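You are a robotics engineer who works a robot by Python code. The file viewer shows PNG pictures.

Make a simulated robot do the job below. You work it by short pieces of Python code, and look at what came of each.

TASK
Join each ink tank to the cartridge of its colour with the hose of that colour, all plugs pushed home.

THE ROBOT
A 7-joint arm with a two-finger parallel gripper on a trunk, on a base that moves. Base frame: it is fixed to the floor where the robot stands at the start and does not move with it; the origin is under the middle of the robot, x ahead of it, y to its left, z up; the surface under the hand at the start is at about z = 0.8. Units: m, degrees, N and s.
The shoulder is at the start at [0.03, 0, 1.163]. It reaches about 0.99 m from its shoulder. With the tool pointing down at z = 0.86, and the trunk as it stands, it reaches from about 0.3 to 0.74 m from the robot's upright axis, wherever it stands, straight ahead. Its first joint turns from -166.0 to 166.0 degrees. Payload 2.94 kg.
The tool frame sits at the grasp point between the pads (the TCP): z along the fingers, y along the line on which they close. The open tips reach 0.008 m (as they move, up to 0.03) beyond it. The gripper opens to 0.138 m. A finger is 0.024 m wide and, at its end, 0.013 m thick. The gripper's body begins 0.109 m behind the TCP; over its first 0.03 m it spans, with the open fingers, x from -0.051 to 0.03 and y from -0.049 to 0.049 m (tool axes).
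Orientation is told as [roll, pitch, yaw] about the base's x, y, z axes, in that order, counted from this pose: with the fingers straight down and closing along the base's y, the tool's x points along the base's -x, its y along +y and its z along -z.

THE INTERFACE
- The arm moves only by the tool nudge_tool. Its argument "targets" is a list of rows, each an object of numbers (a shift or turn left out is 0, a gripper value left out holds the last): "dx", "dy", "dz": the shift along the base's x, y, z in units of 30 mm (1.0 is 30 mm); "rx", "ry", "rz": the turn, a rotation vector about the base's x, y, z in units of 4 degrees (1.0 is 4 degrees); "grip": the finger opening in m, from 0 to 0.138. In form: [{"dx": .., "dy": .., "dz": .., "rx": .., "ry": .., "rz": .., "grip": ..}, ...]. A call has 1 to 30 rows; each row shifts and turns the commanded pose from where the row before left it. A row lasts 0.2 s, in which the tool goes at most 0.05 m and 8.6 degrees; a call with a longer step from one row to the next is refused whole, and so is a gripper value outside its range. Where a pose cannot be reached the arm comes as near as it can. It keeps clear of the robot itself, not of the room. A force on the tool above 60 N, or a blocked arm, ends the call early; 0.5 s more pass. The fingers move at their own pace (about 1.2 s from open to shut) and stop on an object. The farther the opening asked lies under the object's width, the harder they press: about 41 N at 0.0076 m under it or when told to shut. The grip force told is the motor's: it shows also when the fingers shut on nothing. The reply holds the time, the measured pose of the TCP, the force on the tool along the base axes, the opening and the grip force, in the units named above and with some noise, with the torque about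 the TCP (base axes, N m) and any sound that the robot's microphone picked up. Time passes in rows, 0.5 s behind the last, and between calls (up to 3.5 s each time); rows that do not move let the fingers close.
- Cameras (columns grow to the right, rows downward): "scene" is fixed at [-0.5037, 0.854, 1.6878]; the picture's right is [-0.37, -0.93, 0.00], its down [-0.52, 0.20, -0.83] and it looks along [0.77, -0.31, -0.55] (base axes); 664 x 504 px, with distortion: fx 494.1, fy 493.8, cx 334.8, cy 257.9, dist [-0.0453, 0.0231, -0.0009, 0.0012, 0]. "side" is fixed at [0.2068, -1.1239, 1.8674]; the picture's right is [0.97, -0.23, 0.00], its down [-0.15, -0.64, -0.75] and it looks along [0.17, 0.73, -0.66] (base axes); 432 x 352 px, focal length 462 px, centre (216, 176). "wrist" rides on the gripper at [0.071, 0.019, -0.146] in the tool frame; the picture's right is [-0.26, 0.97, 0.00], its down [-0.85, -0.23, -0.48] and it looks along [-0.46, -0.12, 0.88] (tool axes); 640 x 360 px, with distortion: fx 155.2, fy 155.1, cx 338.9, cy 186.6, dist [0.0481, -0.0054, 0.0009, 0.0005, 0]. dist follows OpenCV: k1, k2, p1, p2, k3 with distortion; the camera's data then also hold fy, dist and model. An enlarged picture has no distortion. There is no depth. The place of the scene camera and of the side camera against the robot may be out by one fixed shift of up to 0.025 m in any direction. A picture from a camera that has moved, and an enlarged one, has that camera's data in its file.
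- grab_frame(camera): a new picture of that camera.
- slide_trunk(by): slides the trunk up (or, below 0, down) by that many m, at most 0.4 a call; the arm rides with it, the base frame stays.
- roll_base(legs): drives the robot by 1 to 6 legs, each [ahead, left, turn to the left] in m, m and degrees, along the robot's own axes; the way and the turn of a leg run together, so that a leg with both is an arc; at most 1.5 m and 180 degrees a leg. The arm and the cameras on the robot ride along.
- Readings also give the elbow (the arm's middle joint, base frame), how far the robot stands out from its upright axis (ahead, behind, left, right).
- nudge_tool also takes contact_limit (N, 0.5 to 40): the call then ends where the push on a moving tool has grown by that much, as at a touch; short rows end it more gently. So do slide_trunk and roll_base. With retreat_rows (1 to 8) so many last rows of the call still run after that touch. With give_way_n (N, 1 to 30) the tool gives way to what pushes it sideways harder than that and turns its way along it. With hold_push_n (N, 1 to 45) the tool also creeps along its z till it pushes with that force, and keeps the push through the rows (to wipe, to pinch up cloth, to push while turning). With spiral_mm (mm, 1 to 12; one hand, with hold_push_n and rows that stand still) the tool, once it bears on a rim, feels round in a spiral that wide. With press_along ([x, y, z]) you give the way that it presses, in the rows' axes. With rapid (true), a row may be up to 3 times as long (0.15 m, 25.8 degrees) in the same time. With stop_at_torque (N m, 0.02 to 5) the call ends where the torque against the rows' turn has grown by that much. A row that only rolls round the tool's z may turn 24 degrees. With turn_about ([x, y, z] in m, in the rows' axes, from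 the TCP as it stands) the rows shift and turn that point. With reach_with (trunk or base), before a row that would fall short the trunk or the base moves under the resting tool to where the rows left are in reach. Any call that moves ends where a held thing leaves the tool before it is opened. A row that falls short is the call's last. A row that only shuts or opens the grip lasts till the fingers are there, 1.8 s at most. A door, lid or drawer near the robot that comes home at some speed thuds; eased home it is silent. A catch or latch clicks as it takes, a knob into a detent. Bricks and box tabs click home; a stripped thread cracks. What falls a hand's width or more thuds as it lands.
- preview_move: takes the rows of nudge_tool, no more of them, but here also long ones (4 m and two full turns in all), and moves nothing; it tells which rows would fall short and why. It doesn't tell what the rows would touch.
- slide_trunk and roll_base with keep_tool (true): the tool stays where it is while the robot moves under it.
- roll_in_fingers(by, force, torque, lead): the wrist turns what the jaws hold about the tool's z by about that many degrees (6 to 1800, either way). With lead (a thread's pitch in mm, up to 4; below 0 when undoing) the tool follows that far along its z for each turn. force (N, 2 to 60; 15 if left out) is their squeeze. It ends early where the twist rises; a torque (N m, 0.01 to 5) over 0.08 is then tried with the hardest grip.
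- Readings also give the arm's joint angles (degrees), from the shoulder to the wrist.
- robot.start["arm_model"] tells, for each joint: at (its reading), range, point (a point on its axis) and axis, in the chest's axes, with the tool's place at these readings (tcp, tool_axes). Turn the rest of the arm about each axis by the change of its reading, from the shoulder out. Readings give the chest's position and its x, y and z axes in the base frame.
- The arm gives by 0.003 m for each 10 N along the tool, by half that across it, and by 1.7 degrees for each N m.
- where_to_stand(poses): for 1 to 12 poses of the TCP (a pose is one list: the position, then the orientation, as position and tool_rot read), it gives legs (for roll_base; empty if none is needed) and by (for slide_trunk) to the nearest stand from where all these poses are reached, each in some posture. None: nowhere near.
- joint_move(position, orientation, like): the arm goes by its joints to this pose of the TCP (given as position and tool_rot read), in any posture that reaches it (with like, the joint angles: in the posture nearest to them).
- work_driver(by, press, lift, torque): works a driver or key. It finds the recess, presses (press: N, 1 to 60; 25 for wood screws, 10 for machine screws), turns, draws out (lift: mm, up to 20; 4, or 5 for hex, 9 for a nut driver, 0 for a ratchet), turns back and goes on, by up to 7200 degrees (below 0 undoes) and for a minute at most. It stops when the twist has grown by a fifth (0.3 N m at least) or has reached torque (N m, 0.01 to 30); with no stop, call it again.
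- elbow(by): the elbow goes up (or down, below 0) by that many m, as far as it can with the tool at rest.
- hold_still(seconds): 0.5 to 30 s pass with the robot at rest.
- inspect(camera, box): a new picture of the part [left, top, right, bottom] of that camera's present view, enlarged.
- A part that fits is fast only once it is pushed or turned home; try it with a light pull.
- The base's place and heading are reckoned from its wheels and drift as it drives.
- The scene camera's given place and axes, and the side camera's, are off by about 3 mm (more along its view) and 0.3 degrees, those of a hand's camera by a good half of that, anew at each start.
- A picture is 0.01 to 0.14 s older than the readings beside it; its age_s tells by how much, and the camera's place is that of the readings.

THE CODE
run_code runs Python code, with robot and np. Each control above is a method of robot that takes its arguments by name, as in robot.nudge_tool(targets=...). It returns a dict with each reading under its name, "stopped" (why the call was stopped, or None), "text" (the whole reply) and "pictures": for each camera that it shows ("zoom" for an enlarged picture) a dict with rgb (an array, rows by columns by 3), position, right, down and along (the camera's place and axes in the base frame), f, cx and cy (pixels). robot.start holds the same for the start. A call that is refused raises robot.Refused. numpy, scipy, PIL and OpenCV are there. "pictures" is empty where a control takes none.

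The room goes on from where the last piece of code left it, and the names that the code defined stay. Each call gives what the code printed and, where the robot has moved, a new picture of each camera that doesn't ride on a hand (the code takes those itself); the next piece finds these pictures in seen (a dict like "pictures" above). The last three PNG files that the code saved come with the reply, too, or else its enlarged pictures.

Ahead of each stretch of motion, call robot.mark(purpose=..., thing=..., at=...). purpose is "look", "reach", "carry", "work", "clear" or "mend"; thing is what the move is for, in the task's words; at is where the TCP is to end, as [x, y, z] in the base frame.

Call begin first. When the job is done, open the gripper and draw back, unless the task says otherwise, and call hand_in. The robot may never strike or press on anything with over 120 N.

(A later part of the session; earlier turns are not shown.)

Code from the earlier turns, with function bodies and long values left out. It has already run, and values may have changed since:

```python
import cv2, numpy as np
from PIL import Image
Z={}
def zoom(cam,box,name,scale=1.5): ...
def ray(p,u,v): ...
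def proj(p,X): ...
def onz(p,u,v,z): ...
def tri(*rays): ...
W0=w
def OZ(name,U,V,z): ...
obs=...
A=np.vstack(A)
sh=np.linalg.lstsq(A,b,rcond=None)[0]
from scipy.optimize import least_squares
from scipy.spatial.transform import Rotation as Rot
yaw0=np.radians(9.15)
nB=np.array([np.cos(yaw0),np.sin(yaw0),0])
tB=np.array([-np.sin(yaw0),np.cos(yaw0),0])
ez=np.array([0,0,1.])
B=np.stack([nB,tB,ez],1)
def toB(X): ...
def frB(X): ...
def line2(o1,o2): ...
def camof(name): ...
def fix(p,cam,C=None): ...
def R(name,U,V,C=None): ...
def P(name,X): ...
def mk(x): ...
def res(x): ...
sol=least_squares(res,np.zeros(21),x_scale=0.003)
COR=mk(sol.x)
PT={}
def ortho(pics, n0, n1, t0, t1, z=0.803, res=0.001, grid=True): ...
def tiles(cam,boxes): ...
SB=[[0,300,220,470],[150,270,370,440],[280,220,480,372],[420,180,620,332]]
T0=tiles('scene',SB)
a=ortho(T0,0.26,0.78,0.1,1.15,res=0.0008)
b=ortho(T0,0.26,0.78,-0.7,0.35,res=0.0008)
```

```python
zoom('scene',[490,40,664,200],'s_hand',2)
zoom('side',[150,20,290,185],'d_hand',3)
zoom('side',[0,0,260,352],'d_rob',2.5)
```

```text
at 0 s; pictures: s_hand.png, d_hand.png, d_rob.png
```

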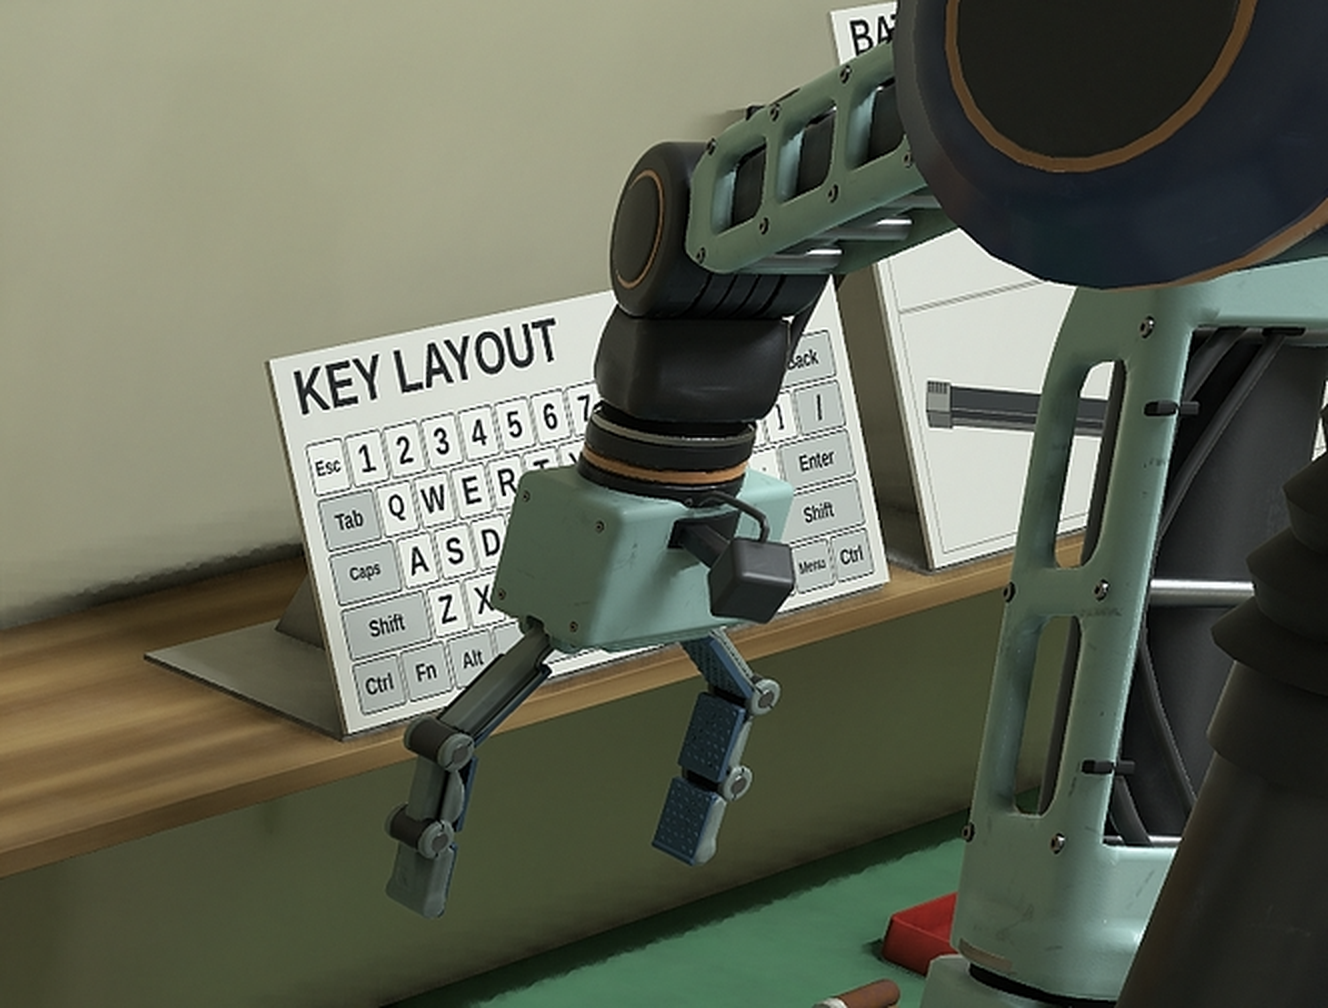

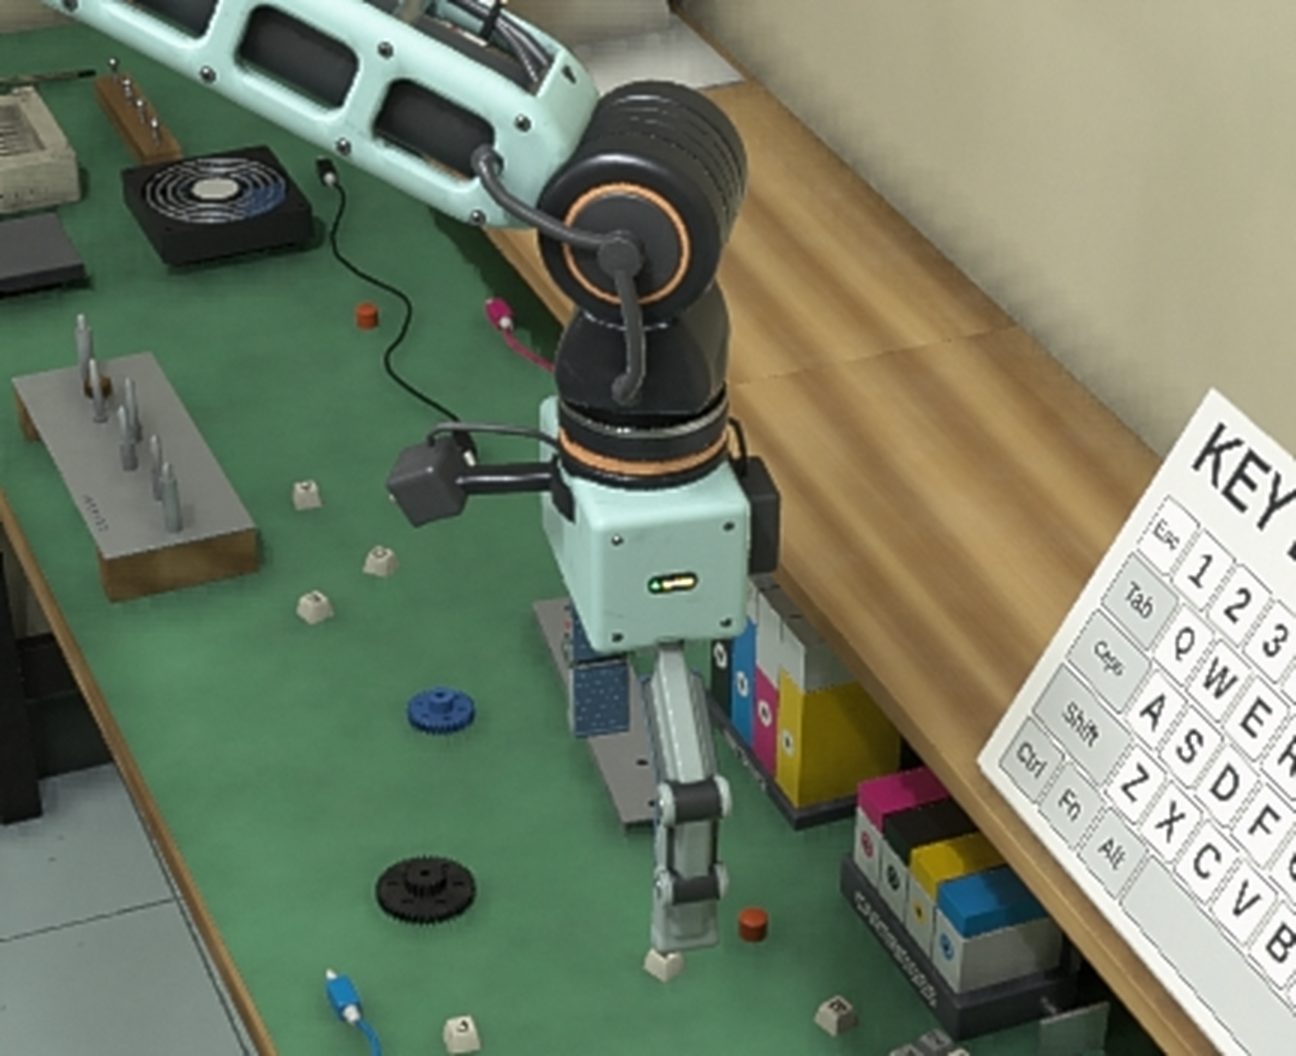

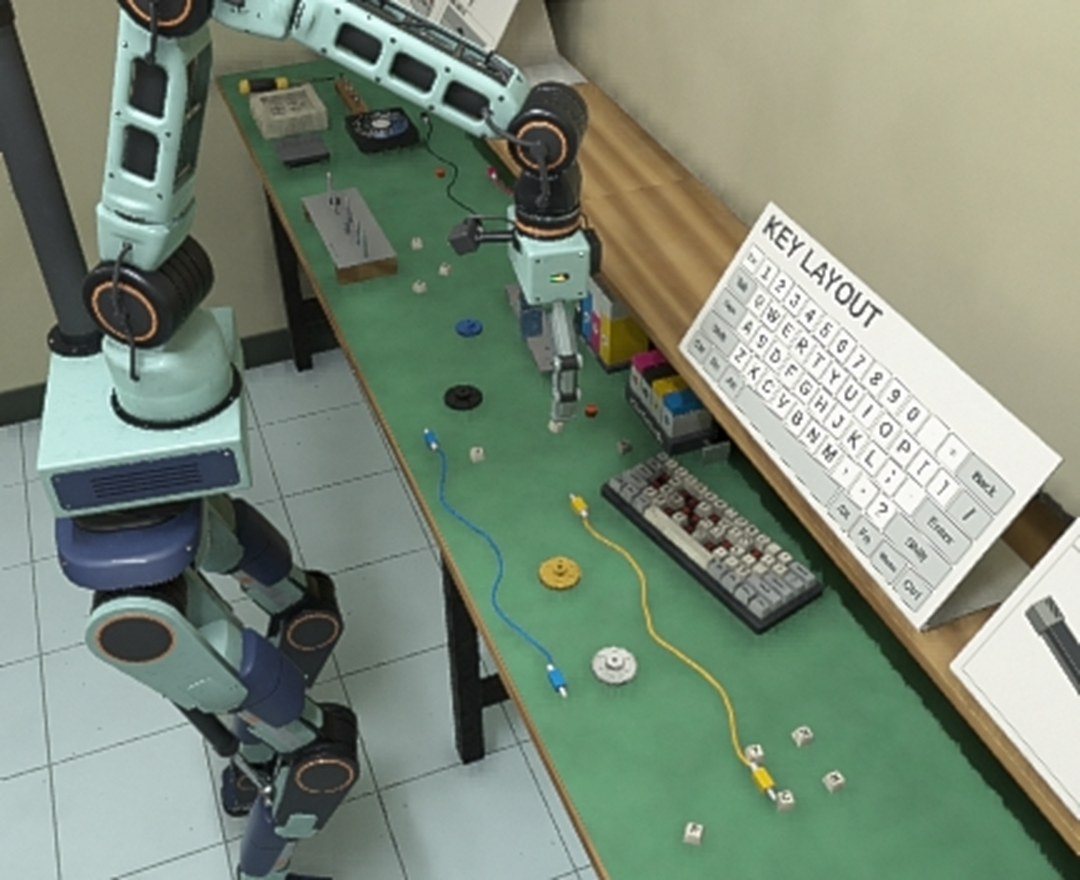

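```python
R0=np.diag([-1.,1,-1])
def rotof(rpy): return Rot.from_euler('xyz',rpy,degrees=True).as_matrix()@R0
def rpyof(Rm): return Rot.from_matrix(Rm@R0.T).as_euler('xyz',degrees=True)
p0=np.array([0.4301,-0.1888,1.118])
def T2(*o): return tri(*[R(*a) for a in o])
for nm,o in {'card corner L':[('s_hand',345,734),('d_hand',978,763)],'card top L':[('s_hand',271,360),('d_hand',1211,389)],
  'shelf seam back':[('s_wide',345,211),('d_hand',1018,326)],'card corner R':[('s_hand',889,582),('d_rob',921,627)]}.items():
    X,e=T2(*o); print(nm,toB(X),e)
for nm,o in {'camera':[('s_hand',752,580),('d_hand',428,482)],'pad- tip x+':[('s_hand',695,866),('w0',553,369)],
  'pad- tip x-':[('s_hand',652,845),('w0',571,401)],'pad+ tip x+':[('d_hand',574,736),('w_sock',106,293)],'pad+ tip x-':[('d_hand',629,731),('w_sock',110,418)],
  'pad+ top x+':[('d_hand',573,668),('w_sock',205,352)],
  'knuckle+ 1':[('s_hand',435,838),('w_sock',311,338)],'knuckle+ 2':[('s_hand',456,750),('w_sock',576,470)]}.items():
    X,e=T2(*o); print(nm,R0.T@(X-p0),e)
def onplane(name,U,V,ax,val):
    o,d=R(name,U,V); o=R0.T@(o-p0); d=R0.T@d; return o+d*(val-o[ax])/d[ax]
for uv in [(622,508),(585,650),(797,487),(728,622)]: print('body',onplane('s_hand',*uv,0,0.03))
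for uv in [(455,750),(474,750),(436,750),(435,838),(417,838),(453,838),(738,782),(765,695),(713,855),(695,866)]: print('finger',onplane('s_hand',*uv,0,0.014))
def line2(o1,o2):
    rs=[]
    for o in (o1,o2):
        p,d=R(*o); rs.append((toB(p)[[0,2]],toB(d)[[0,2]]))
    s=np.linalg.solve(np.stack([rs[0][1],-rs[1][1]],1),rs[1][0]-rs[0][0])
    return rs[0][0]+s[0]*rs[0][1]
print('shelf lower front edge',line2(('s_sock',0,122),('d_sock',1080,735)),line2(('s_sock',415,0),('d_sock',478,8)),line2(('s_sock',415,0),('w_sock',1280,493)))
print('wall',toB(OZ('s_mag',0,495,0.8)),toB(OZ('s_mag',990,165,0.8)),toB(OZ('s_sock',0,697,0.8)))
# plug size
for uv in [(348,425),(417,383),(497,508),(425,530),(352,362),(500,603),(460,538)]: print('Y2',toB(OZ('d_y2',*uv,0.8155)),toB(OZ('d_y2',*uv,0.808)))
for uv in [(378,262),(551,175),(562,277),(387,367),(631,187),(287,357)]: print('C1',toB(OZ('w_c1',*uv,0.8155)),toB(OZ('w_c1',*uv,0.808)))
```

```text
card corner L [ 0.5387 -0.2771  1.1253] [0.00027176032727852206, 0.0002717603272786063]
card top L [ 0.6269 -0.2779  1.2827] [0.0005246872589350179, 0.000524687258935052]
shelf seam back [0.7372 0.0568 1.121 ] [0.0009648945419789933, 0.0009648945419790765]
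card corner R [ 0.5396 -0.6982  1.1266] [0.0018897328708503923, 0.0018897328708501436]
camera [ 0.078   0.0261 -0.1592] [5.995530470797188e-05, 5.995530470817707e-05]
pad- tip x+ [ 0.0113 -0.068   0.0069] [0.0003886770358695019, 0.00038867703586956197]
pad- tip x- [-0.0114 -0.066   0.0059] [0.0008188058510538236, 0.0008188058510537862]
pad+ tip x+ [0.0124 0.0733 0.0038] [0.0002263691218168623, 0.00022636912181712724]
pad+ tip x- [-0.0119  0.0732  0.0053] [0.0003758238618415527, 0.0003758238618415097]
pad+ top x+ [ 0.0131  0.0738 -0.0306] [0.001196404350401075, 0.0011964043504009902]
knuckle+ 1 [ 0.0117  0.0876 -0.0312] [0.001370568162792543, 0.0013705681627925357]
knuckle+ 2 [ 0.0122  0.0888 -0.0714] [0.0012655281731018117, 0.0012655281731017902]
body [ 0.03    0.0523 -0.1767]
body [ 0.03    0.0519 -0.1174]
body [ 0.03   -0.0402 -0.1743]
body [ 0.03   -0.0236 -0.1192]
finger [ 0.014   0.0923 -0.0738]
finger [ 0.014   0.0819 -0.0723]
finger [ 0.014   0.1027 -0.0754]
finger [ 0.014   0.0914 -0.0339]
finger [ 0.014   0.1014 -0.0355]
finger [ 0.014   0.0814 -0.0322]
finger [ 0.014  -0.0763 -0.0333]
finger [ 0.014  -0.0768 -0.0737]
finger [ 0.014  -0.0745  0.0015]
finger [ 0.014  -0.0654  0.0053]
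shelf lower front edge [0.5322 1.1052] [0.5308 1.1064] [0.5331 1.105 ]
wall [0.7381 0.7875 0.8   ] [0.7342 0.2129 0.8   ] [0.7362 0.2265 0.8   ]
Y2 [ 0.4814 -0.6028  0.8155] [ 0.4847 -0.5989  0.808 ]
Y2 [ 0.4953 -0.6004  0.8155] [ 0.4987 -0.5965  0.808 ]
Y2 [ 0.4952 -0.6245  0.8155] [ 0.4986 -0.6208  0.808 ]
Y2 [ 0.4829 -0.6236  0.8155] [ 0.4862 -0.6199  0.808 ]
Y2 [ 0.4878 -0.5932  0.8155] [ 0.4911 -0.5892  0.808 ]
Y2 [ 0.4869 -0.639   0.8155] [ 0.4903 -0.6354  0.808 ]
Y2 [ 0.4872 -0.6269  0.8155] [ 0.4905 -0.6232  0.808 ]
C1 [0.3365 0.0233 0.8155] [0.3367 0.0274 0.808 ]
C1 [0.3366 0.0459 0.8155] [0.3368 0.0504 0.808 ]
C1 [0.3487 0.0462 0.8155] [0.349  0.0507 0.808 ]
C1 [0.349  0.023  0.8155] [0.3493 0.0271 0.808 ]
C1 [0.3424 0.0557 0.8155] [0.3427 0.0604 0.808 ]
C1 [0.3421 0.0104 0.8155] [0.3423 0.0143 0.808 ]
at 0 s; pictures: none, as the robot has not moved
```

```python
from scipy.interpolate import PchipInterpolator, CubicSpline
AM=robot.start['arm_model']; Q0=np.array(AM['at']); QR=np.array(AM['range']); JP=np.array(AM['point']); JA=np.array(AM['axis']); JA=JA/np.linalg.norm(JA,axis=1)[:,None]
def rodr(a,t):
    K=np.array([[0,-a[2],a[1]],[a[2],0,-a[0]],[-a[1],a[0],0]]); return np.eye(3)+np.sin(t)*K+(1-np.cos(t))*K@K
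def fk(q,ch):
    Rm=ch[1].copy(); t=ch[0].copy(); pts=[];axs=[]
    for i in range(7):
        pts.append(Rm@JP[i]+t); axs.append(Rm@JA[i])
        Ri=rodr(JA[i],np.radians(q[i]-Q0[i])); t=t+Rm@(JP[i]-Ri@JP[i]); Rm=Rm@Ri
    return Rm@np.array(AM['tcp'])+t, Rm@R0, np.array(pts), np.array(axs)
def ik(p,Rt,q,ch,it=60):
    q=np.array(q,float)
    for _ in range(it):
        pp,RR,pts,axs=fk(q,ch); e=np.r_[p-pp,0.3*Rot.from_matrix(Rt@RR.T).as_rotvec()]
        if np.linalg.norm(e)<1e-5: break
        J=np.vstack([np.cross(axs,pp-pts).T,0.3*axs.T])
        dq=J.T@np.linalg.solve(J@J.T+1e-5*np.eye(6),e); dq*=min(1,0.3/np.abs(dq).max())
        q=np.clip(q+np.degrees(dq),QR[:,0],QR[:,1])
    return q,np.linalg.norm(e)
S=dict(robot.start)
def chest(): return (np.array(S['chest position'],float),np.array(S['chest axes'],float).T)
def cur(): return np.array(S['position'],float),rotof(S['tool_rot'])
OB=np.zeros(3)   # origin of the bench frame in the robot's reckoned frame
def toB(X): return B.T@(np.array(X,float)-OB)
def frB(X): return B@np.array(X,float)+OB
def plugR(yaw,pitch=0,roll=0):  # plug axes (x = spigot) in base axes; yaw from bench normal
    return B@Rot.from_euler('ZYX',[yaw,pitch,roll],degrees=True).as_matrix()
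TIP=0.029
def grasp(theta,a=None,h=-0.006,roll=0,yaw=0):
    # tool pose in plug frame; the pad's low corner at (a,h)
    th=np.radians(theta); Rg=Rot.from_euler('y',-theta,degrees=True).as_matrix()@R0
    if a is None: a=0.012-0.003-0.024*np.cos(th)
    pg=np.array([a,0,h])-Rg@np.array([0.012,0,TIP])
    E=Rot.from_euler('ZX',[yaw,roll],degrees=True).as_matrix()
    return E@pg,E@Rg
def tool(pb,yaw,G,pitch=0,roll=0):
    Rp=plugR(yaw,pitch,roll); return frB(pb)+Rp@G[0],Rp@G[1]
HS=[('cam',(0.078,0.024,-0.158),0.024),('cam',(0.055,0.015,-0.165),0.02),('conn',(-0.038,0,-0.14),0.018),('conn',(-0.038,0,-0.165),0.018),('flange',(0,0,-0.195),0.04),('flange',(0,0,-0.23),0.045)]
HS+=[('body',(x,y,z),0.006) for x in(-.025,.025) for y in(-.044,.044) for z in(-.118,-.175)]
HS+=[('knuckle',(x,y,z),0.010) for x in(-.006,.006) for y in(-.028,.028) for z in(-.011,-.051)]
BOX={'shelf':([0.531,-3,1.103],[0.74,3,1.127]),'wall':([0.735,-3,0],[1,3,3]),'table':([0.29,-3,0.76],[0.74,3,0.8]),'tanks':([0.64,0.088,0.8],[0.72,0.218,0.93]),'cart':([0.64,-0.115,0.8],[0.73,0.02,0.885]),
 'card1':([0.535,-0.71,1.12],[0.74,-0.27,1.3]),'card2':([0.535,0.35,1.12],[0.74,0.85,1.42]),'kbd':([0.52,-0.45,0.8],[0.7,-0.12,0.83]),'feed':([0.325,0.455,0.8],[0.43,0.715,0.885]),'fan':([0.49,0.88,0.8],[0.615,1.005,0.84])}
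def clear(q,ch):
    p,Rt,pts,axs=fk(q,ch); sp=[(n,p+Rt@np.array(c),r) for n,c,r in HS]
    sp+=[('wrist',pts[5]+s*axs[5],0.046) for s in(-.025,0,.025)]
    sp+=[('fore',pts[5]-s*axs[4],0.045) for s in np.arange(0.05,0.33,0.025)]+[('elbow',pts[3],0.08)]
    out={}
    for n,c,r in sp:
        c=toB(c)
        for b,(lo,hi) in BOX.items():
            d=np.linalg.norm(np.maximum(0,np.maximum(lo-c,c-hi)))-r
            if b not in out or d<out[b][0]: out[b]=(round(float(d),3),n)
    return out
def path(wps,v=0.2,w=35,start=None,nmin=3):
    wps=[start or cur()]+list(wps); Ps=np.array([a for a,b in wps])
    E=np.unwrap(np.array([rpyof(b) for a,b in wps]),axis=0,period=360)
    d=[max(np.linalg.norm(Ps[i+1]-Ps[i])/v,np.degrees(Rot.from_matrix(wps[i+1][1]@wps[i][1].T).magnitude())/w,1e-3) for i in range(len(wps)-1)]
    s=np.r_[0,np.cumsum(d)]; f=PchipInterpolator(s,np.hstack([Ps,E])); ss=np.linspace(0,s[-1],400); Y=f(ss)
    Rs=Rot.from_euler('xyz',Y[:,3:],degrees=True)
    dt=np.maximum(np.linalg.norm(np.diff(Y[:,:3],axis=0),axis=1)/v,np.degrees((Rs[1:]*Rs[:-1].inv()).magnitude())/w)+1e-9
    L=np.r_[0,np.cumsum(dt)]; n=max(nmin,int(np.ceil(L[-1]/0.2))+2)
    k=np.arange(n); vel=np.minimum(1,np.minimum((k+1)/3,(n-k)/3)); u=np.cumsum(vel)/vel.sum()*L[-1]
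    Y=f(np.interp(u,L,ss)); return [wps[0]]+[(y[:3],rotof(y[3:])) for y in Y]
def rows(pl,grip=None):
    out=[]
    for (a,A),(b,Bm) in zip(pl[:-1],pl[1:]):
        d=(b-a)/0.03; r=np.degrees(Rot.from_matrix(Bm@A.T).as_rotvec())/4
        out.append(dict(zip(['dx','dy','dz','rx','ry','rz'],map(float,np.r_[d,r]))))
    if grip is not None: out[0]['grip']=grip
    return out
def sim(pl,q=None,ch=None,verbose=False):
    q=np.array(S['joint angles'] if q is None else q,float); ch=ch or chest(); best={}; emax=0; qs=[]
    for i,(p,Rt) in enumerate(pl):
        q,e=ik(p,Rt,q,ch); emax=max(emax,e); qs.append(q)
        for b,(d,n) in clear(q,ch).items():
            if b not in best or d<best[b][0]: best[b]=(d,n,i)
        if verbose: print(i,q.round(0),round(e,4))
    qs=np.array(qs); print('rows',len(pl)-1,'err',round(emax,4),'q',q.round(0),'limit gap',np.minimum(qs-QR[:,0],QR[:,1]-qs).min(0).round(0),{b:v for b,v in best.items() if v[0]<0.06})
    return q
def upd(r,show=True):
    global LAST; LAST=r
    S.update({k:v for k,v in r.items() if k not in('pictures',)})
    if show:
        print('t',S['t'],'stopped',r['stopped'],'TCP(b)',toB(S['position']),'rpy',S['tool_rot'],'F(b)',(B.T@np.array(S['force'])).round(1),'w',S['width'],'gf',S['grip_force'],'q',S['joint angles'])
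        known=('t:','position','tool_rot','force:','torque','width','grip_force','joint angles','elbow','trunk travel','robot x','stands out','chest')
        for l in r['text'].split('\n'):
            if l and not l.startswith(known): print('   >',l)
    return r
def run(pl,grip=None,**kw):
    rs=rows(pl,grip)
    for i in range(0,len(rs),30):
        r=upd(robot.nudge_tool(targets=rs[i:i+30],**kw))
        if r['stopped']: break
    return r
G=grasp(45)
C1=np.array([0.3426,0.0355,0.8075])
hov=tool(C1+[0,-0.02,0.035],90,G)
pl=path([hov],v=0.22,w=38); q=sim(pl)
print(robot.preview_move(targets=rows(pl,0.03))['text'])
pl2=path([tool(C1,90,G),tool([0.36,0.04,1.0],80,G),tool([0.5,0.169,0.98],10,G),tool([0.59,0.169,0.85],0,G),tool([0.628,0.169,0.85],0,G)],start=hov); sim(pl2,q)
```

```text
rows 17 err 0.0 q [  41.   47.   21.  126.   35.   41. -155.] limit gap [118.  71. 126.  10. 119.  50.  17.] {'table': (0.059, 'knuckle', 17)}
every row is in reach
rows 23 err 0.0576 q [ -72.   60.  -47.  116.  160.   23. -112.] limit gap [74. 58. 88.  0.  0. 60.  1.] {'shelf': (0.055, 'wrist', 23), 'table': (0.024, 'knuckle', 2), 'tanks': (0.026, 'knuckle', 23)}
at 0 s; pictures: scene, side
```

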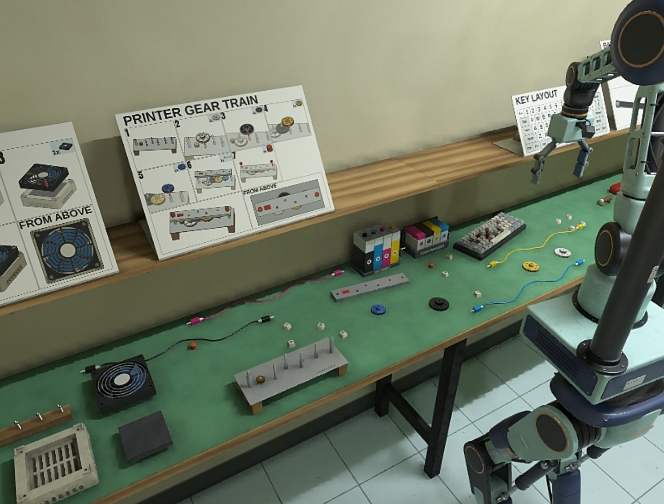

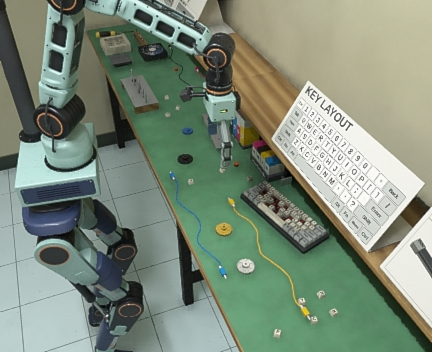

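```python
seq=[hov,tool(C1,90,G),tool([0.38,0.04,1.0],85,G),tool([0.55,0.169,0.95],10,G),tool([0.59,0.169,0.85],0,G),tool([0.628,0.169,0.85],0,G),
     tool([0.58,0.15,0.9],0,G),tool([0.38,-0.17,0.85],-100,G),tool([0.38,-0.19,0.808],-100,G),tool([0.42,-0.17,0.92],-80,G),tool([0.58,-0.095,0.87],0,G),tool([0.628,-0.095,0.85],0,G)]
r=robot.preview_move(targets=rows([cur()]+seq)); print(r['text'], r.keys())
Z['s0']=dict(robot.start['pictures']['scene'],scale=1)
print('leg',toB(OZ('s0',424,470,0)),toB(OZ('s0',431,479,0)),toB(OZ('s0',440,473,0)),toB(OZ('d_yb',248,712,0)),toB(OZ('d_yb',289,701,0)))
print('knee R',toB(T2(('s0',553,432),('d_rob',310,630))[0]))
for back,down in [(0,0.2),(0,0.3),(0,0.36),(0.08,0.2),(0.08,0.3),(0.15,0.2),(0.15,0.3)]:
    ch=(chest()[0]-nB*back-ez*down,chest()[1]); print('---',back,down)
    q,_=ik(*cur(),Q0,ch); st=cur()
    for part in (seq[:2],seq[2:6],seq[6:9],seq[9:]):
        q=sim(path(part,start=st),q,ch); st=part[-1]
print(robot.where_to_stand(poses=[list(map(float,np.r_[p,rpyof(Rm)])) for p,Rm in seq])['text'])
```

```text
every row is in reach dict_keys(['stopped', 'text', 'every row is in reach', 'pictures'])
leg [0.3979 0.0767 0.    ] [0.3555 0.078  0.    ] [0.3572 0.0333 0.    ] [0.355  0.0405 0.    ] [0.3953 0.0369 0.    ]
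knee R [ 0.0904 -0.0236  0.5503]
--- 0 0.2
rows 21 err 0.0 q [  25.   17.    6.  130.   41.   65. -147.] limit gap [129.  80. 141.  17. 123.  17.  25.] {'table': (0.024, 'knuckle', 21)}
rows 22 err 0.0 q [106. -27. 131. 116.  26.   4.   1.] limit gap [ 58.  57.  16.  17. 108.  27.  25.] {'shelf': (0.052, 'conn', 18), 'table': (0.024, 'knuckle', 0), 'tanks': (0.026, 'knuckle', 22)}
rows 21 err 0.0 q [105. -71.  90. 124.  36.  50.  60.] limit gap [ 58.  13.  16.  15. 128.  56. 111.] {'shelf': (0.05, 'conn', 2), 'table': (0.025, 'knuckle', 21), 'tanks': (0.026, 'knuckle', 0)}
rows 19 err 0.0 q [ -24.   19.  -32.  121.   98.   18. -102.] limit gap [59. 13. 57.  9. 66. 65. 69.] {'shelf': (0.054, 'wrist', 19), 'table': (0.025, 'knuckle', 0), 'cart': (0.026, 'knuckle', 19), 'kbd': (0.037, 'knuckle', 19)}
--- 0 0.3
rows 21 err 0.0311 q [  29.    5.   10.  124.   39.   79. -136.] limit gap [126.  83. 137.  23. 125.   0.  36.] {'table': (0.024, 'knuckle', 21)}
rows 22 err 0.0 q [ 88. -27. 106. 109.  32.  21.  -5.] limit gap [ 76.  57.  41.  23. 115.  14.  36.] {'shelf': (0.052, 'conn', 18), 'table': (0.024, 'knuckle', 0), 'tanks': (0.026, 'knuckle', 22)}
rows 21 err 0.0 q [104. -67.  77. 119.  28.  60.  56.] limit gap [ 60.  17.  41.  25. 132.  46. 116.] {'shelf': (0.05, 'conn', 2), 'table': (0.025, 'knuckle', 21), 'tanks': (0.026, 'knuckle', 0)}
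rows 19 err 0.0 q [ 30.   8.  28. 114.  20.  16. -29.] limit gap [ 60.  17.  70.  20. 128.  54. 116.] {'table': (0.025, 'knuckle', 0), 'cart': (0.026, 'knuckle', 19), 'kbd': (0.037, 'knuckle', 19)}
--- 0 0.36
rows 21 err 0.1468 q [  70.   -0.   50.  119.   38.   87. -130.] limit gap [ 87.  83.  81.   3. 109.   0.  42.] {'shelf': (0.021, 'knuckle', 0), 'table': (0.024, 'knuckle', 21), 'card1': (0.026, 'knuckle', 0)}
rows 22 err 0.0 q [ 88. -62.  71. 102.  80.  61. -31.] limit gap [76. 22. 76. 28. 84.  6. 42.] {'shelf': (0.052, 'conn', 18), 'table': (0.024, 'knuckle', 0), 'tanks': (0.026, 'knuckle', 22)}
rows 21 err 0.0 q [114. -84.  58. 114.  44.  79.  34.] limit gap [ 49.   0.  76.  33.  84.  27. 138.] {'shelf': (0.05, 'conn', 2), 'table': (-0.008, 'elbow', 19), 'tanks': (0.026, 'knuckle', 0)}
rows 19 err 0.0 q [112. -19.  94. 107.  58.  38. -56.] limit gap [ 50.   0.  53.  28. 104.  36. 114.] {'shelf': (0.057, 'wrist', 19), 'table': (-0.008, 'elbow', 0), 'cart': (0.026, 'knuckle', 19), 'kbd': (0.037, 'knuckle', 19)}
--- 0.08 0.2
rows 21 err 0.0 q [  32.   26.   20.  116.   37.   63. -135.] limit gap [124.  90. 127.  31. 127.  12.  37.] {'table': (0.024, 'knuckle', 21)}
rows 22 err 0.0 q [-34.  29.  -6. 100. -57.  14.  72.] limit gap [122.  85. 116.  31. 101.  31.  37.] {'shelf': (0.052, 'conn', 18), 'table': (0.024, 'knuckle', 0), 'tanks': (0.026, 'knuckle', 22)}
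rows 21 err 0.0 q [-30.  31. -23. 108. -39.  59. 126.] limit gap [120.  87. 124.  27. 100.  48.  46.] {'shelf': (0.05, 'conn', 2), 'table': (0.025, 'knuckle', 21), 'tanks': (0.026, 'knuckle', 0)}
rows 19 err 0.0 q [ 21.  28.  25. 105. -24.   5.  10.] limit gap [129.  87. 111.  22. 102.  53.  46.] {'table': (0.025, 'knuckle', 0), 'cart': (0.026, 'knuckle', 19), 'kbd': (0.037, 'knuckle', 19)}
--- 0.08 0.3
rows 21 err 0.0938 q [  65.   26.   62.  111.   22.   68. -113.] limit gap [ 89.  76.  84.   0. 113.   0.  59.] {'shelf': (0.047, 'knuckle', 1), 'table': (0.024, 'knuckle', 21), 'card1': (0.055, 'knuckle', 0)}
rows 22 err 0.0 q [102. -43. 106.  93.  57.  33. -21.] limit gap [ 62.  41.  41.  36. 107.  25.  59.] {'shelf': (0.052, 'conn', 18), 'table': (0.024, 'knuckle', 0), 'tanks': (0.026, 'knuckle', 22)}
rows 21 err 0.0 q [115. -77.  76. 103.  39.  71.  52.] limit gap [ 49.   7.  41.  37. 107.  37. 119.] {'shelf': (0.05, 'conn', 2), 'table': (0.025, 'knuckle', 21), 'tanks': (0.026, 'knuckle', 0)}
rows 19 err 0.0 q [142. -26. 127.  98.  64.  32. -58.] limit gap [ 22.   7.  20.  32. 100.  44. 114.] {'shelf': (0.057, 'wrist', 19), 'table': (0.025, 'knuckle', 0), 'cart': (0.026, 'knuckle', 19), 'kbd': (0.037, 'knuckle', 19)}
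--- 0.15 0.2
rows 21 err 0.044 q [  35.   36.   31.  103.   29.   62. -123.] limit gap [122.  72. 116.  12. 135.   0.  49.] {'table': (0.024, 'knuckle', 21)}
rows 22 err 0.0 q [-38.  39. -17.  84. -14.  15.  32.] limit gap [120.  79. 114.  44. 124.  33.  49.] {'shelf': (0.052, 'conn', 18), 'table': (0.024, 'knuckle', 0), 'tanks': (0.026, 'knuckle', 22)}
rows 21 err 0.0 q [-50.  54. -59.  92.  -1.  56.  95.] limit gap [ 90.  64.  86.  40. 141.  52.  77.] {'shelf': (0.05, 'conn', 2), 'table': (0.025, 'knuckle', 21), 'tanks': (0.026, 'knuckle', 0)}
rows 19 err 0.0 q [12. 36. 16. 89. -7. 11. -5.] limit gap [105.  64.  84.  35. 143.  59.  77.] {'table': (0.025, 'knuckle', 0), 'cart': (0.026, 'knuckle', 19), 'kbd': (0.037, 'knuckle', 19)}
--- 0.15 0.3
rows 21 err 1.3979 q [-164.  118.   41.    2.  -92.  113. -172.] limit gap [ 0.  0. 73.  0. 65.  0.  0.] {}
rows 22 err 1.2048 q [-164.  118.   75.    2.  -88.  115. -172.] limit gap [ 0.  0. 72.  0. 72.  0.  0.] {}
rows 21 err 1.2091 q [-164.  116.   86.    2.  -89.  115. -172.] limit gap [ 0.  0. 56.  0. 75.  0.  0.] {}
rows 19 err 1.383 q [-164.  117.   96.    2.  -84.   90. -172.] limit gap [ 0.  0. 51.  0. 67.  0.  0.] {}
legs: []
by: 0.0
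at 0 s; pictures: scene, side
```

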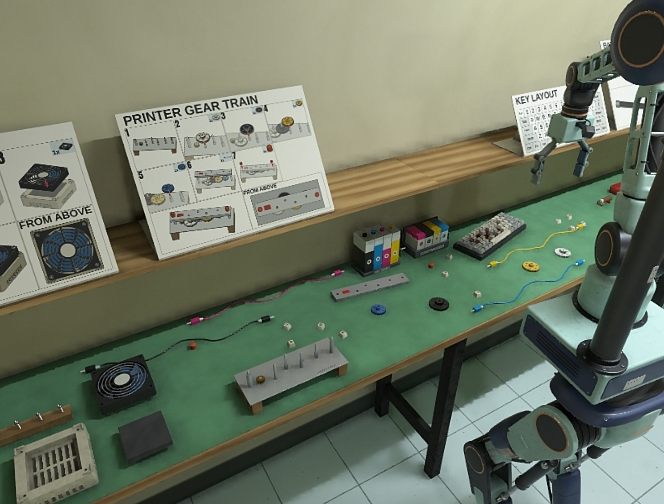

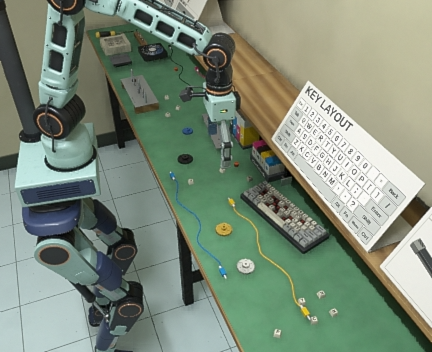

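```python
def mark(purpose,thing,pose): robot.mark(purpose=purpose,thing=thing,at=[float(x) for x in pose[0]])
mark('reach','blue hose plug',tool(C1,90,G))
r=upd(robot.roll_base(legs=[[-0.12,-0.01,9.15]])); print(S['robot x, y, heading'],S['chest position'],S['chest axes'],S['stands out'])
if not r['stopped']:
    r=upd(robot.slide_trunk(by=-0.2)); print(S['robot x, y, heading'],S['chest position'],S['chest axes'],S['stands out'])
    pl=path([hov],v=0.22,w=38); q=sim(pl); print([round(float(p[2]),3) for p,_ in pl])
    print(robot.preview_move(targets=rows(pl,0.032))['text'])
```

```text
t 1.5 stopped None TCP(b) [ 0.3136 -0.1876  1.1187] rpy [0.0, 0.0, 9.2] F(b) [ 0.6 -0.1 -0.5] w 0.1378 gf 0.0 q [28.0, 12.4, 3.2, 102.6, -0.8, 65.1, -24.6]
[-0.1141, -0.018, 9.1] [-0.1144, -0.0182, 1.1634] [[0.9871, 0.1601, 0.0002], [-0.1601, 0.9871, -0.0001], [-0.0002, 0.0001, 1.0]] [0.481, 0.283, 0.283, 0.283]
t 4.5 stopped None TCP(b) [ 0.3144 -0.188   0.9196] rpy [0.0, 0.0, 9.2] F(b) [ 0.5  0.1 -0.5] w 0.1378 gf 0.1 q [27.9, 12.4, 3.0, 102.5, -0.7, 65.1, -24.6]
[-0.1146, -0.0181, 9.1] [-0.116, -0.0182, 0.9624] [[0.9871, 0.1603, 0.0], [-0.1603, 0.9871, 0.0], [0.0, 0.0, 1.0]] [0.481, 0.283, 0.283, 0.283]
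rows 16 err 0.0 q [  39.   28.   17.  106.   35.   71. -131.] limit gap [125.  90. 130.  29. 127.  44.  41.] {'table': (0.059, 'knuckle', 16)}
[0.92, 0.918, 0.916, 0.912, 0.908, 0.904, 0.9, 0.896, 0.893, 0.889, 0.885, 0.881, 0.877, 0.873, 0.869, 0.867, 0.865]
every row is in reach
at 4 s; pictures: scene, side
```

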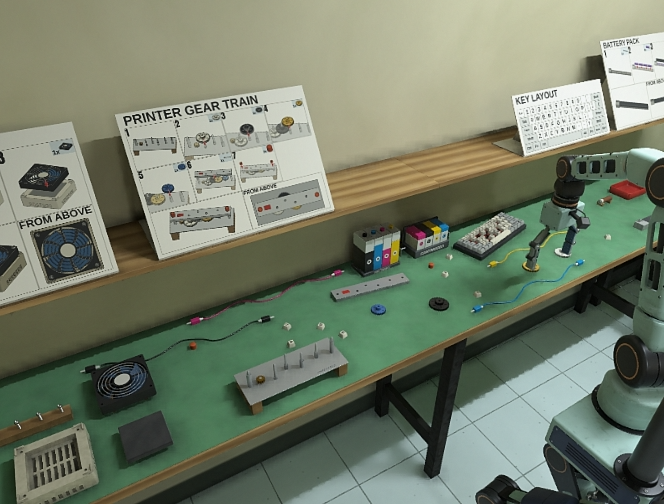

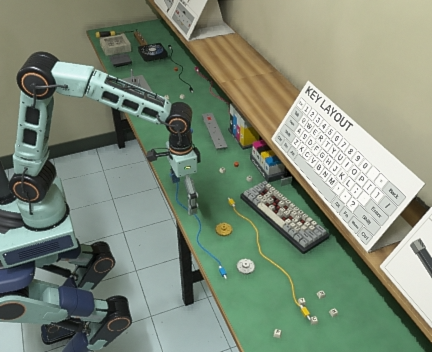

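```python
def fixw(p,cam):
    q=fix(p,cam)
    if cam!='wrist':
        M=B@B0.T; q['position']=M@q['position']+OB
        for k in('right','down','along'): q[k]=M@q[k]
    return q
B0=B.copy()
def R(name,U,V,C=None):
    p=fixw(Z[name],camof(name)); s=p['scale']; return ray(p,U/s,V/s)
def P(name,X): return proj(fixw(Z[name],camof(name)),X)*Z[name]['scale']
def look(cam,Xb,wpx,name,scale=None,save=True):
    f=fixw(robot.grab_frame(camera=cam)['pictures'][cam],cam); u,v=proj(f,frB(Xb)); H,W=f['rgb'].shape[:2]; h=wpx*H/W
    u=np.clip(u,wpx/2,W-wpx/2); v=np.clip(v,h/2,H-h/2)
    p=robot.inspect(camera=cam,box=[int(u-wpx/2),int(v-h/2),int(u+wpx/2),int(v+h/2)])['pictures']['zoom']
    p['scale']=scale or {'wrist':2,'scene':1.5,'side':2}[cam]; p['tcp']=cur(); Z[name]=p
    if save: big(name).save(name+'.png')
    return p
def big(name):
    p=Z[name]; im=Image.fromarray(p['rgb']); return im.resize((int(im.width*p['scale']),int(im.height*p['scale'])),Image.LANCZOS)
def full(name,save=True):
    p=robot.grab_frame(camera='wrist')['pictures']['wrist']; p['scale']=2; p['tcp']=cur(); Z[name]=p
    if save: big(name).save(name+'.png')
full('w1',False); look('wrist',[0.64,0.1,0.85],200,'w1s',save=False)
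run(pl,0.032)
print('aim',toB(hov[0]),rpyof(hov[1]),S['elbow'],S['chest position'])
look('wrist',C1+[0,-0.01,0.02],106,'w2'); look('scene',C1+[0,-0.03,0.04],110,'s2'); full('w2f'); look('side',C1+[0,-0.03,0.04],72,'d2',save=False)
```

```text
t 8.0 stopped None TCP(b) [ 0.3407 -0.004   0.8637] rpy [0.0, -44.9, 98.9] F(b) [-0.   0.4  0.2] w 0.0318 gf 0.0 q [38.3, 27.3, 16.8, 106.5, 35.7, 70.5, -131.1]
   > joints allow a turn about the tool's z of: [320.0, -130.0]
aim [ 0.3426 -0.0045  0.8655] [ -0.   -45.    99.15] [0.0888, -0.1007, 1.2705] [-0.1159, -0.0183, 0.9623]
at 8 s; pictures: scene, side, w2.png, s2.png, w2f.png
```

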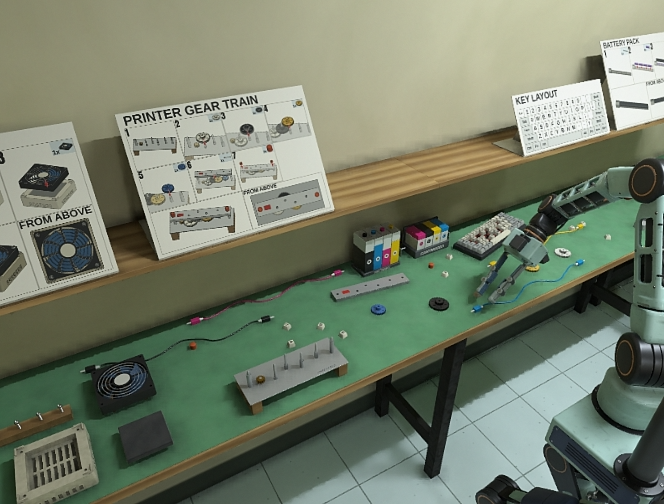

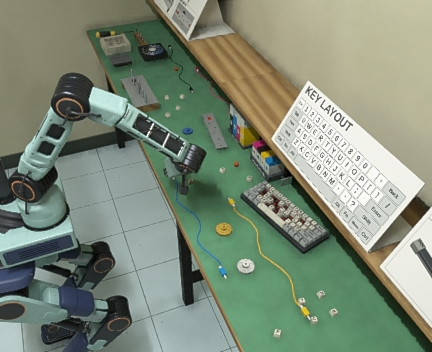

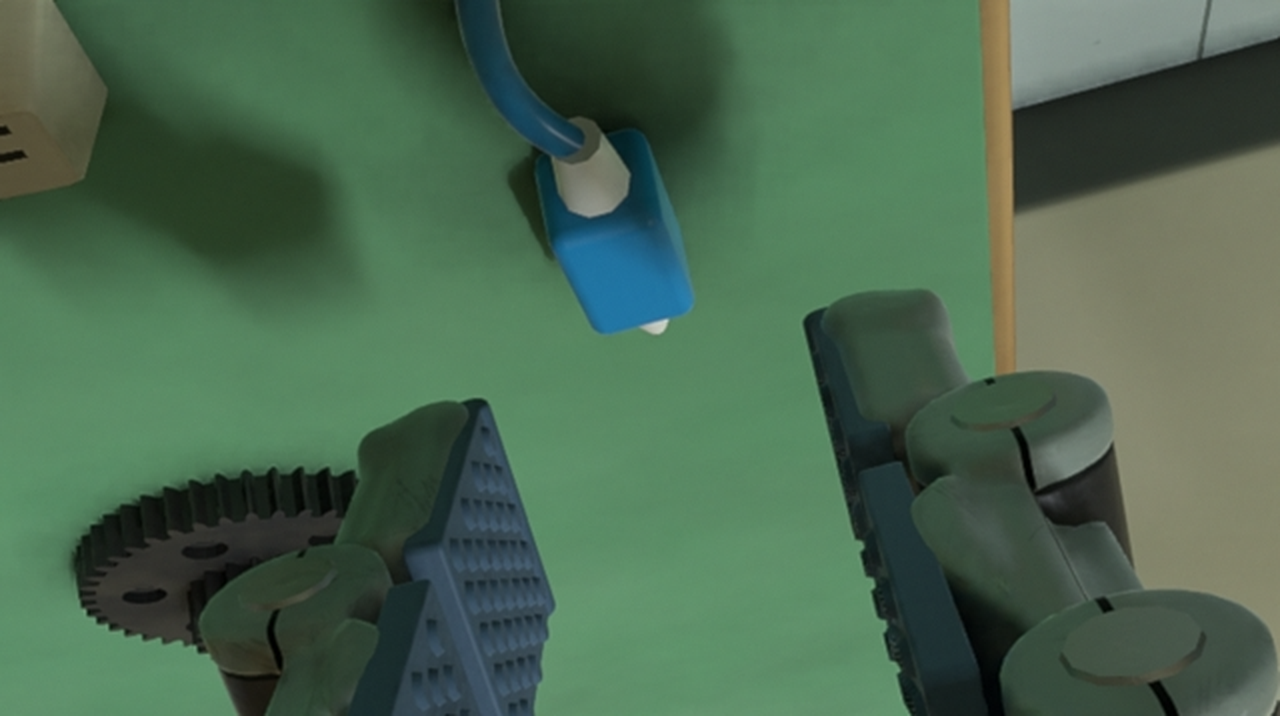

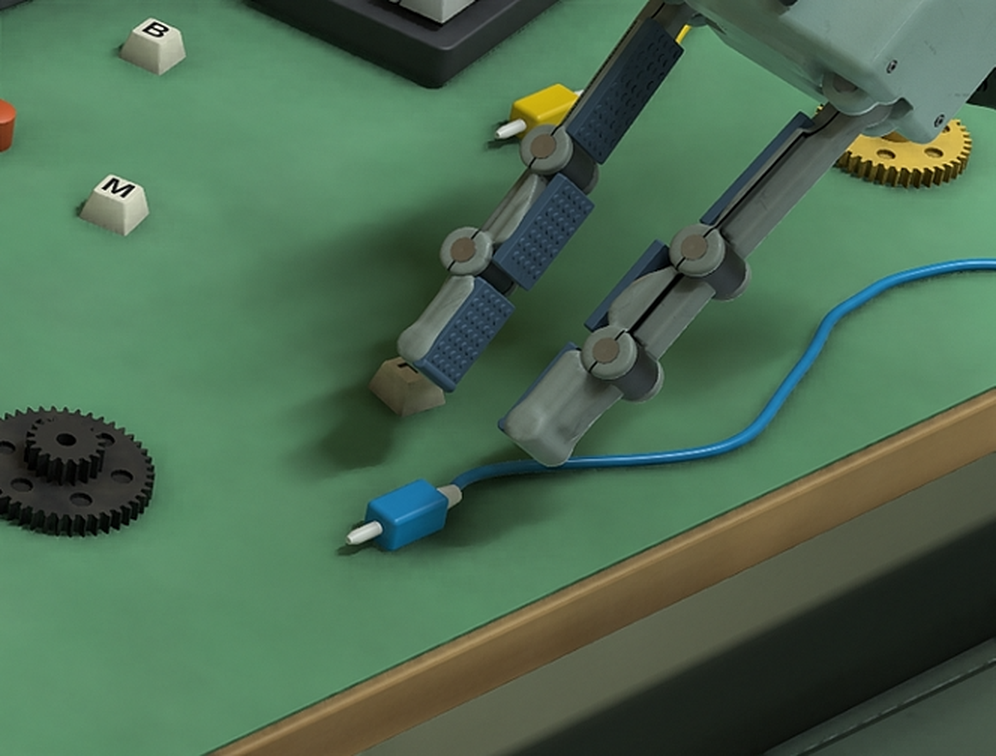

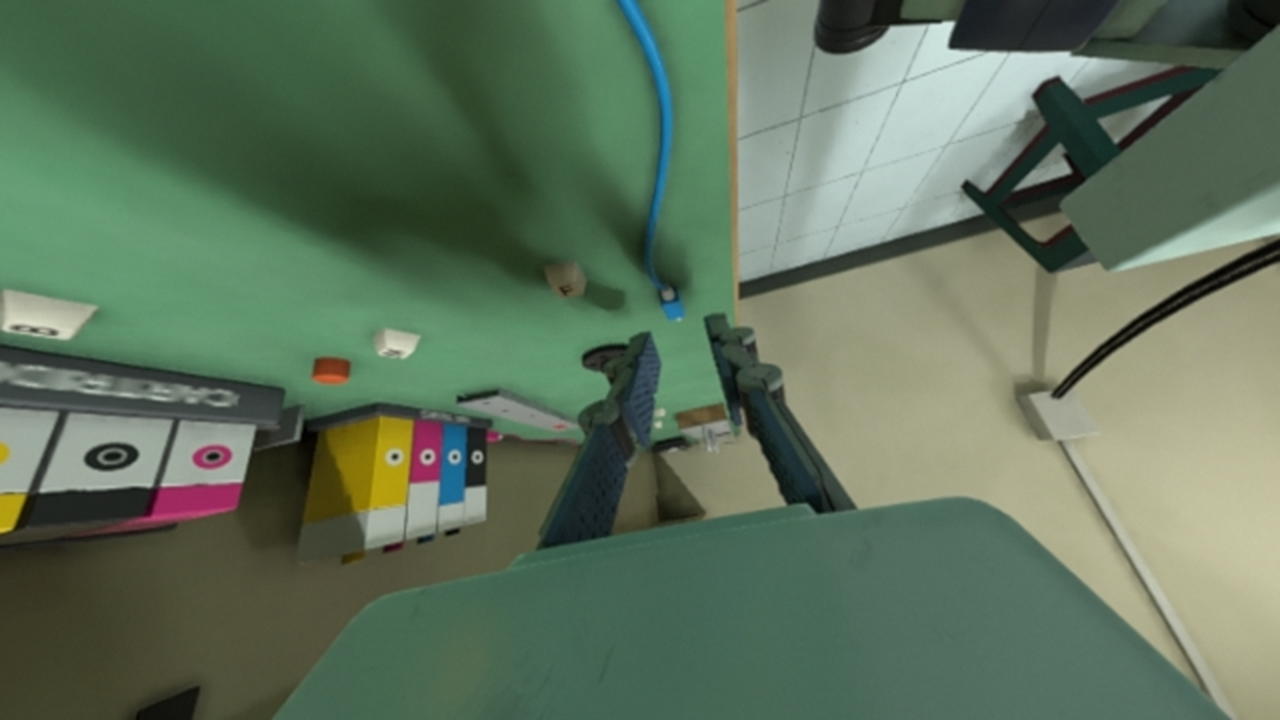

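```python
from PIL import ImageDraw
PD=[0.012,0.007,0.007]
def boxlines(c,Rm,h):
    import itertools
    V=[np.array(s) for s in itertools.product((-1,1),repeat=3)]
    return [(c+Rm@(a*h),c+Rm@(b*h)) for i,a in enumerate(V) for b in V[i+1:] if np.abs(a-b).sum()==2]
def pluglines(c,Rm): return boxlines(c,Rm,np.array(PD))+[(c+Rm[:,0]*0.012,c+Rm[:,0]*0.024),(c-Rm[:,0]*0.012,c-Rm[:,0]*0.022)]
def padlines(pose,wd): 
    p,Rt=pose; return sum([boxlines(p+Rt@np.array([0,s*wd/2,TIP-0.0175]),Rt,np.array([0.012,0,0.0175])) for s in(-1,1)],[])
def overlay(name,lines=(),pts=(),out=None,crop=None,k=1):
    im=big(name)
    if k!=1: im=im.resize((im.width*k,im.height*k),Image.LANCZOS)
    d=ImageDraw.Draw(im)
    for a,b in lines: d.line([tuple(P(name,a)*k),tuple(P(name,b)*k)],fill=(255,40,40),width=1)
    for a in pts:
        u,v=P(name,a)*k; d.line([u-7,v,u+7,v],fill=(255,120,0)); d.line([u,v-7,u,v+7],fill=(255,120,0))
    if crop: im=im.crop([c*k for c in crop])
    im.save((out or name+'_o')+'.png'); return im
SOCK={'tK':0.201,'tC':0.169,'tM':0.137,'tY':0.105,'cM':0.0008,'cK':-0.0312,'cY':-0.0632,'cC':-0.0952}
SOCK={k:np.array([0.6396,t,0.8503]) for k,t in SOCK.items()}
L=pluglines(frB(C1),plugR(90))+padlines(cur(),S['width'])
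overlay('w2',L); overlay('s2',L)
look('wrist',[0.64,0.06,0.85],240,'w2s',save=False); overlay('w2s',pts=[frB(v) for v in SOCK.values()])
```

```text
at 8 s; pictures: w2_o.png, s2_o.png, w2s_o.png
```

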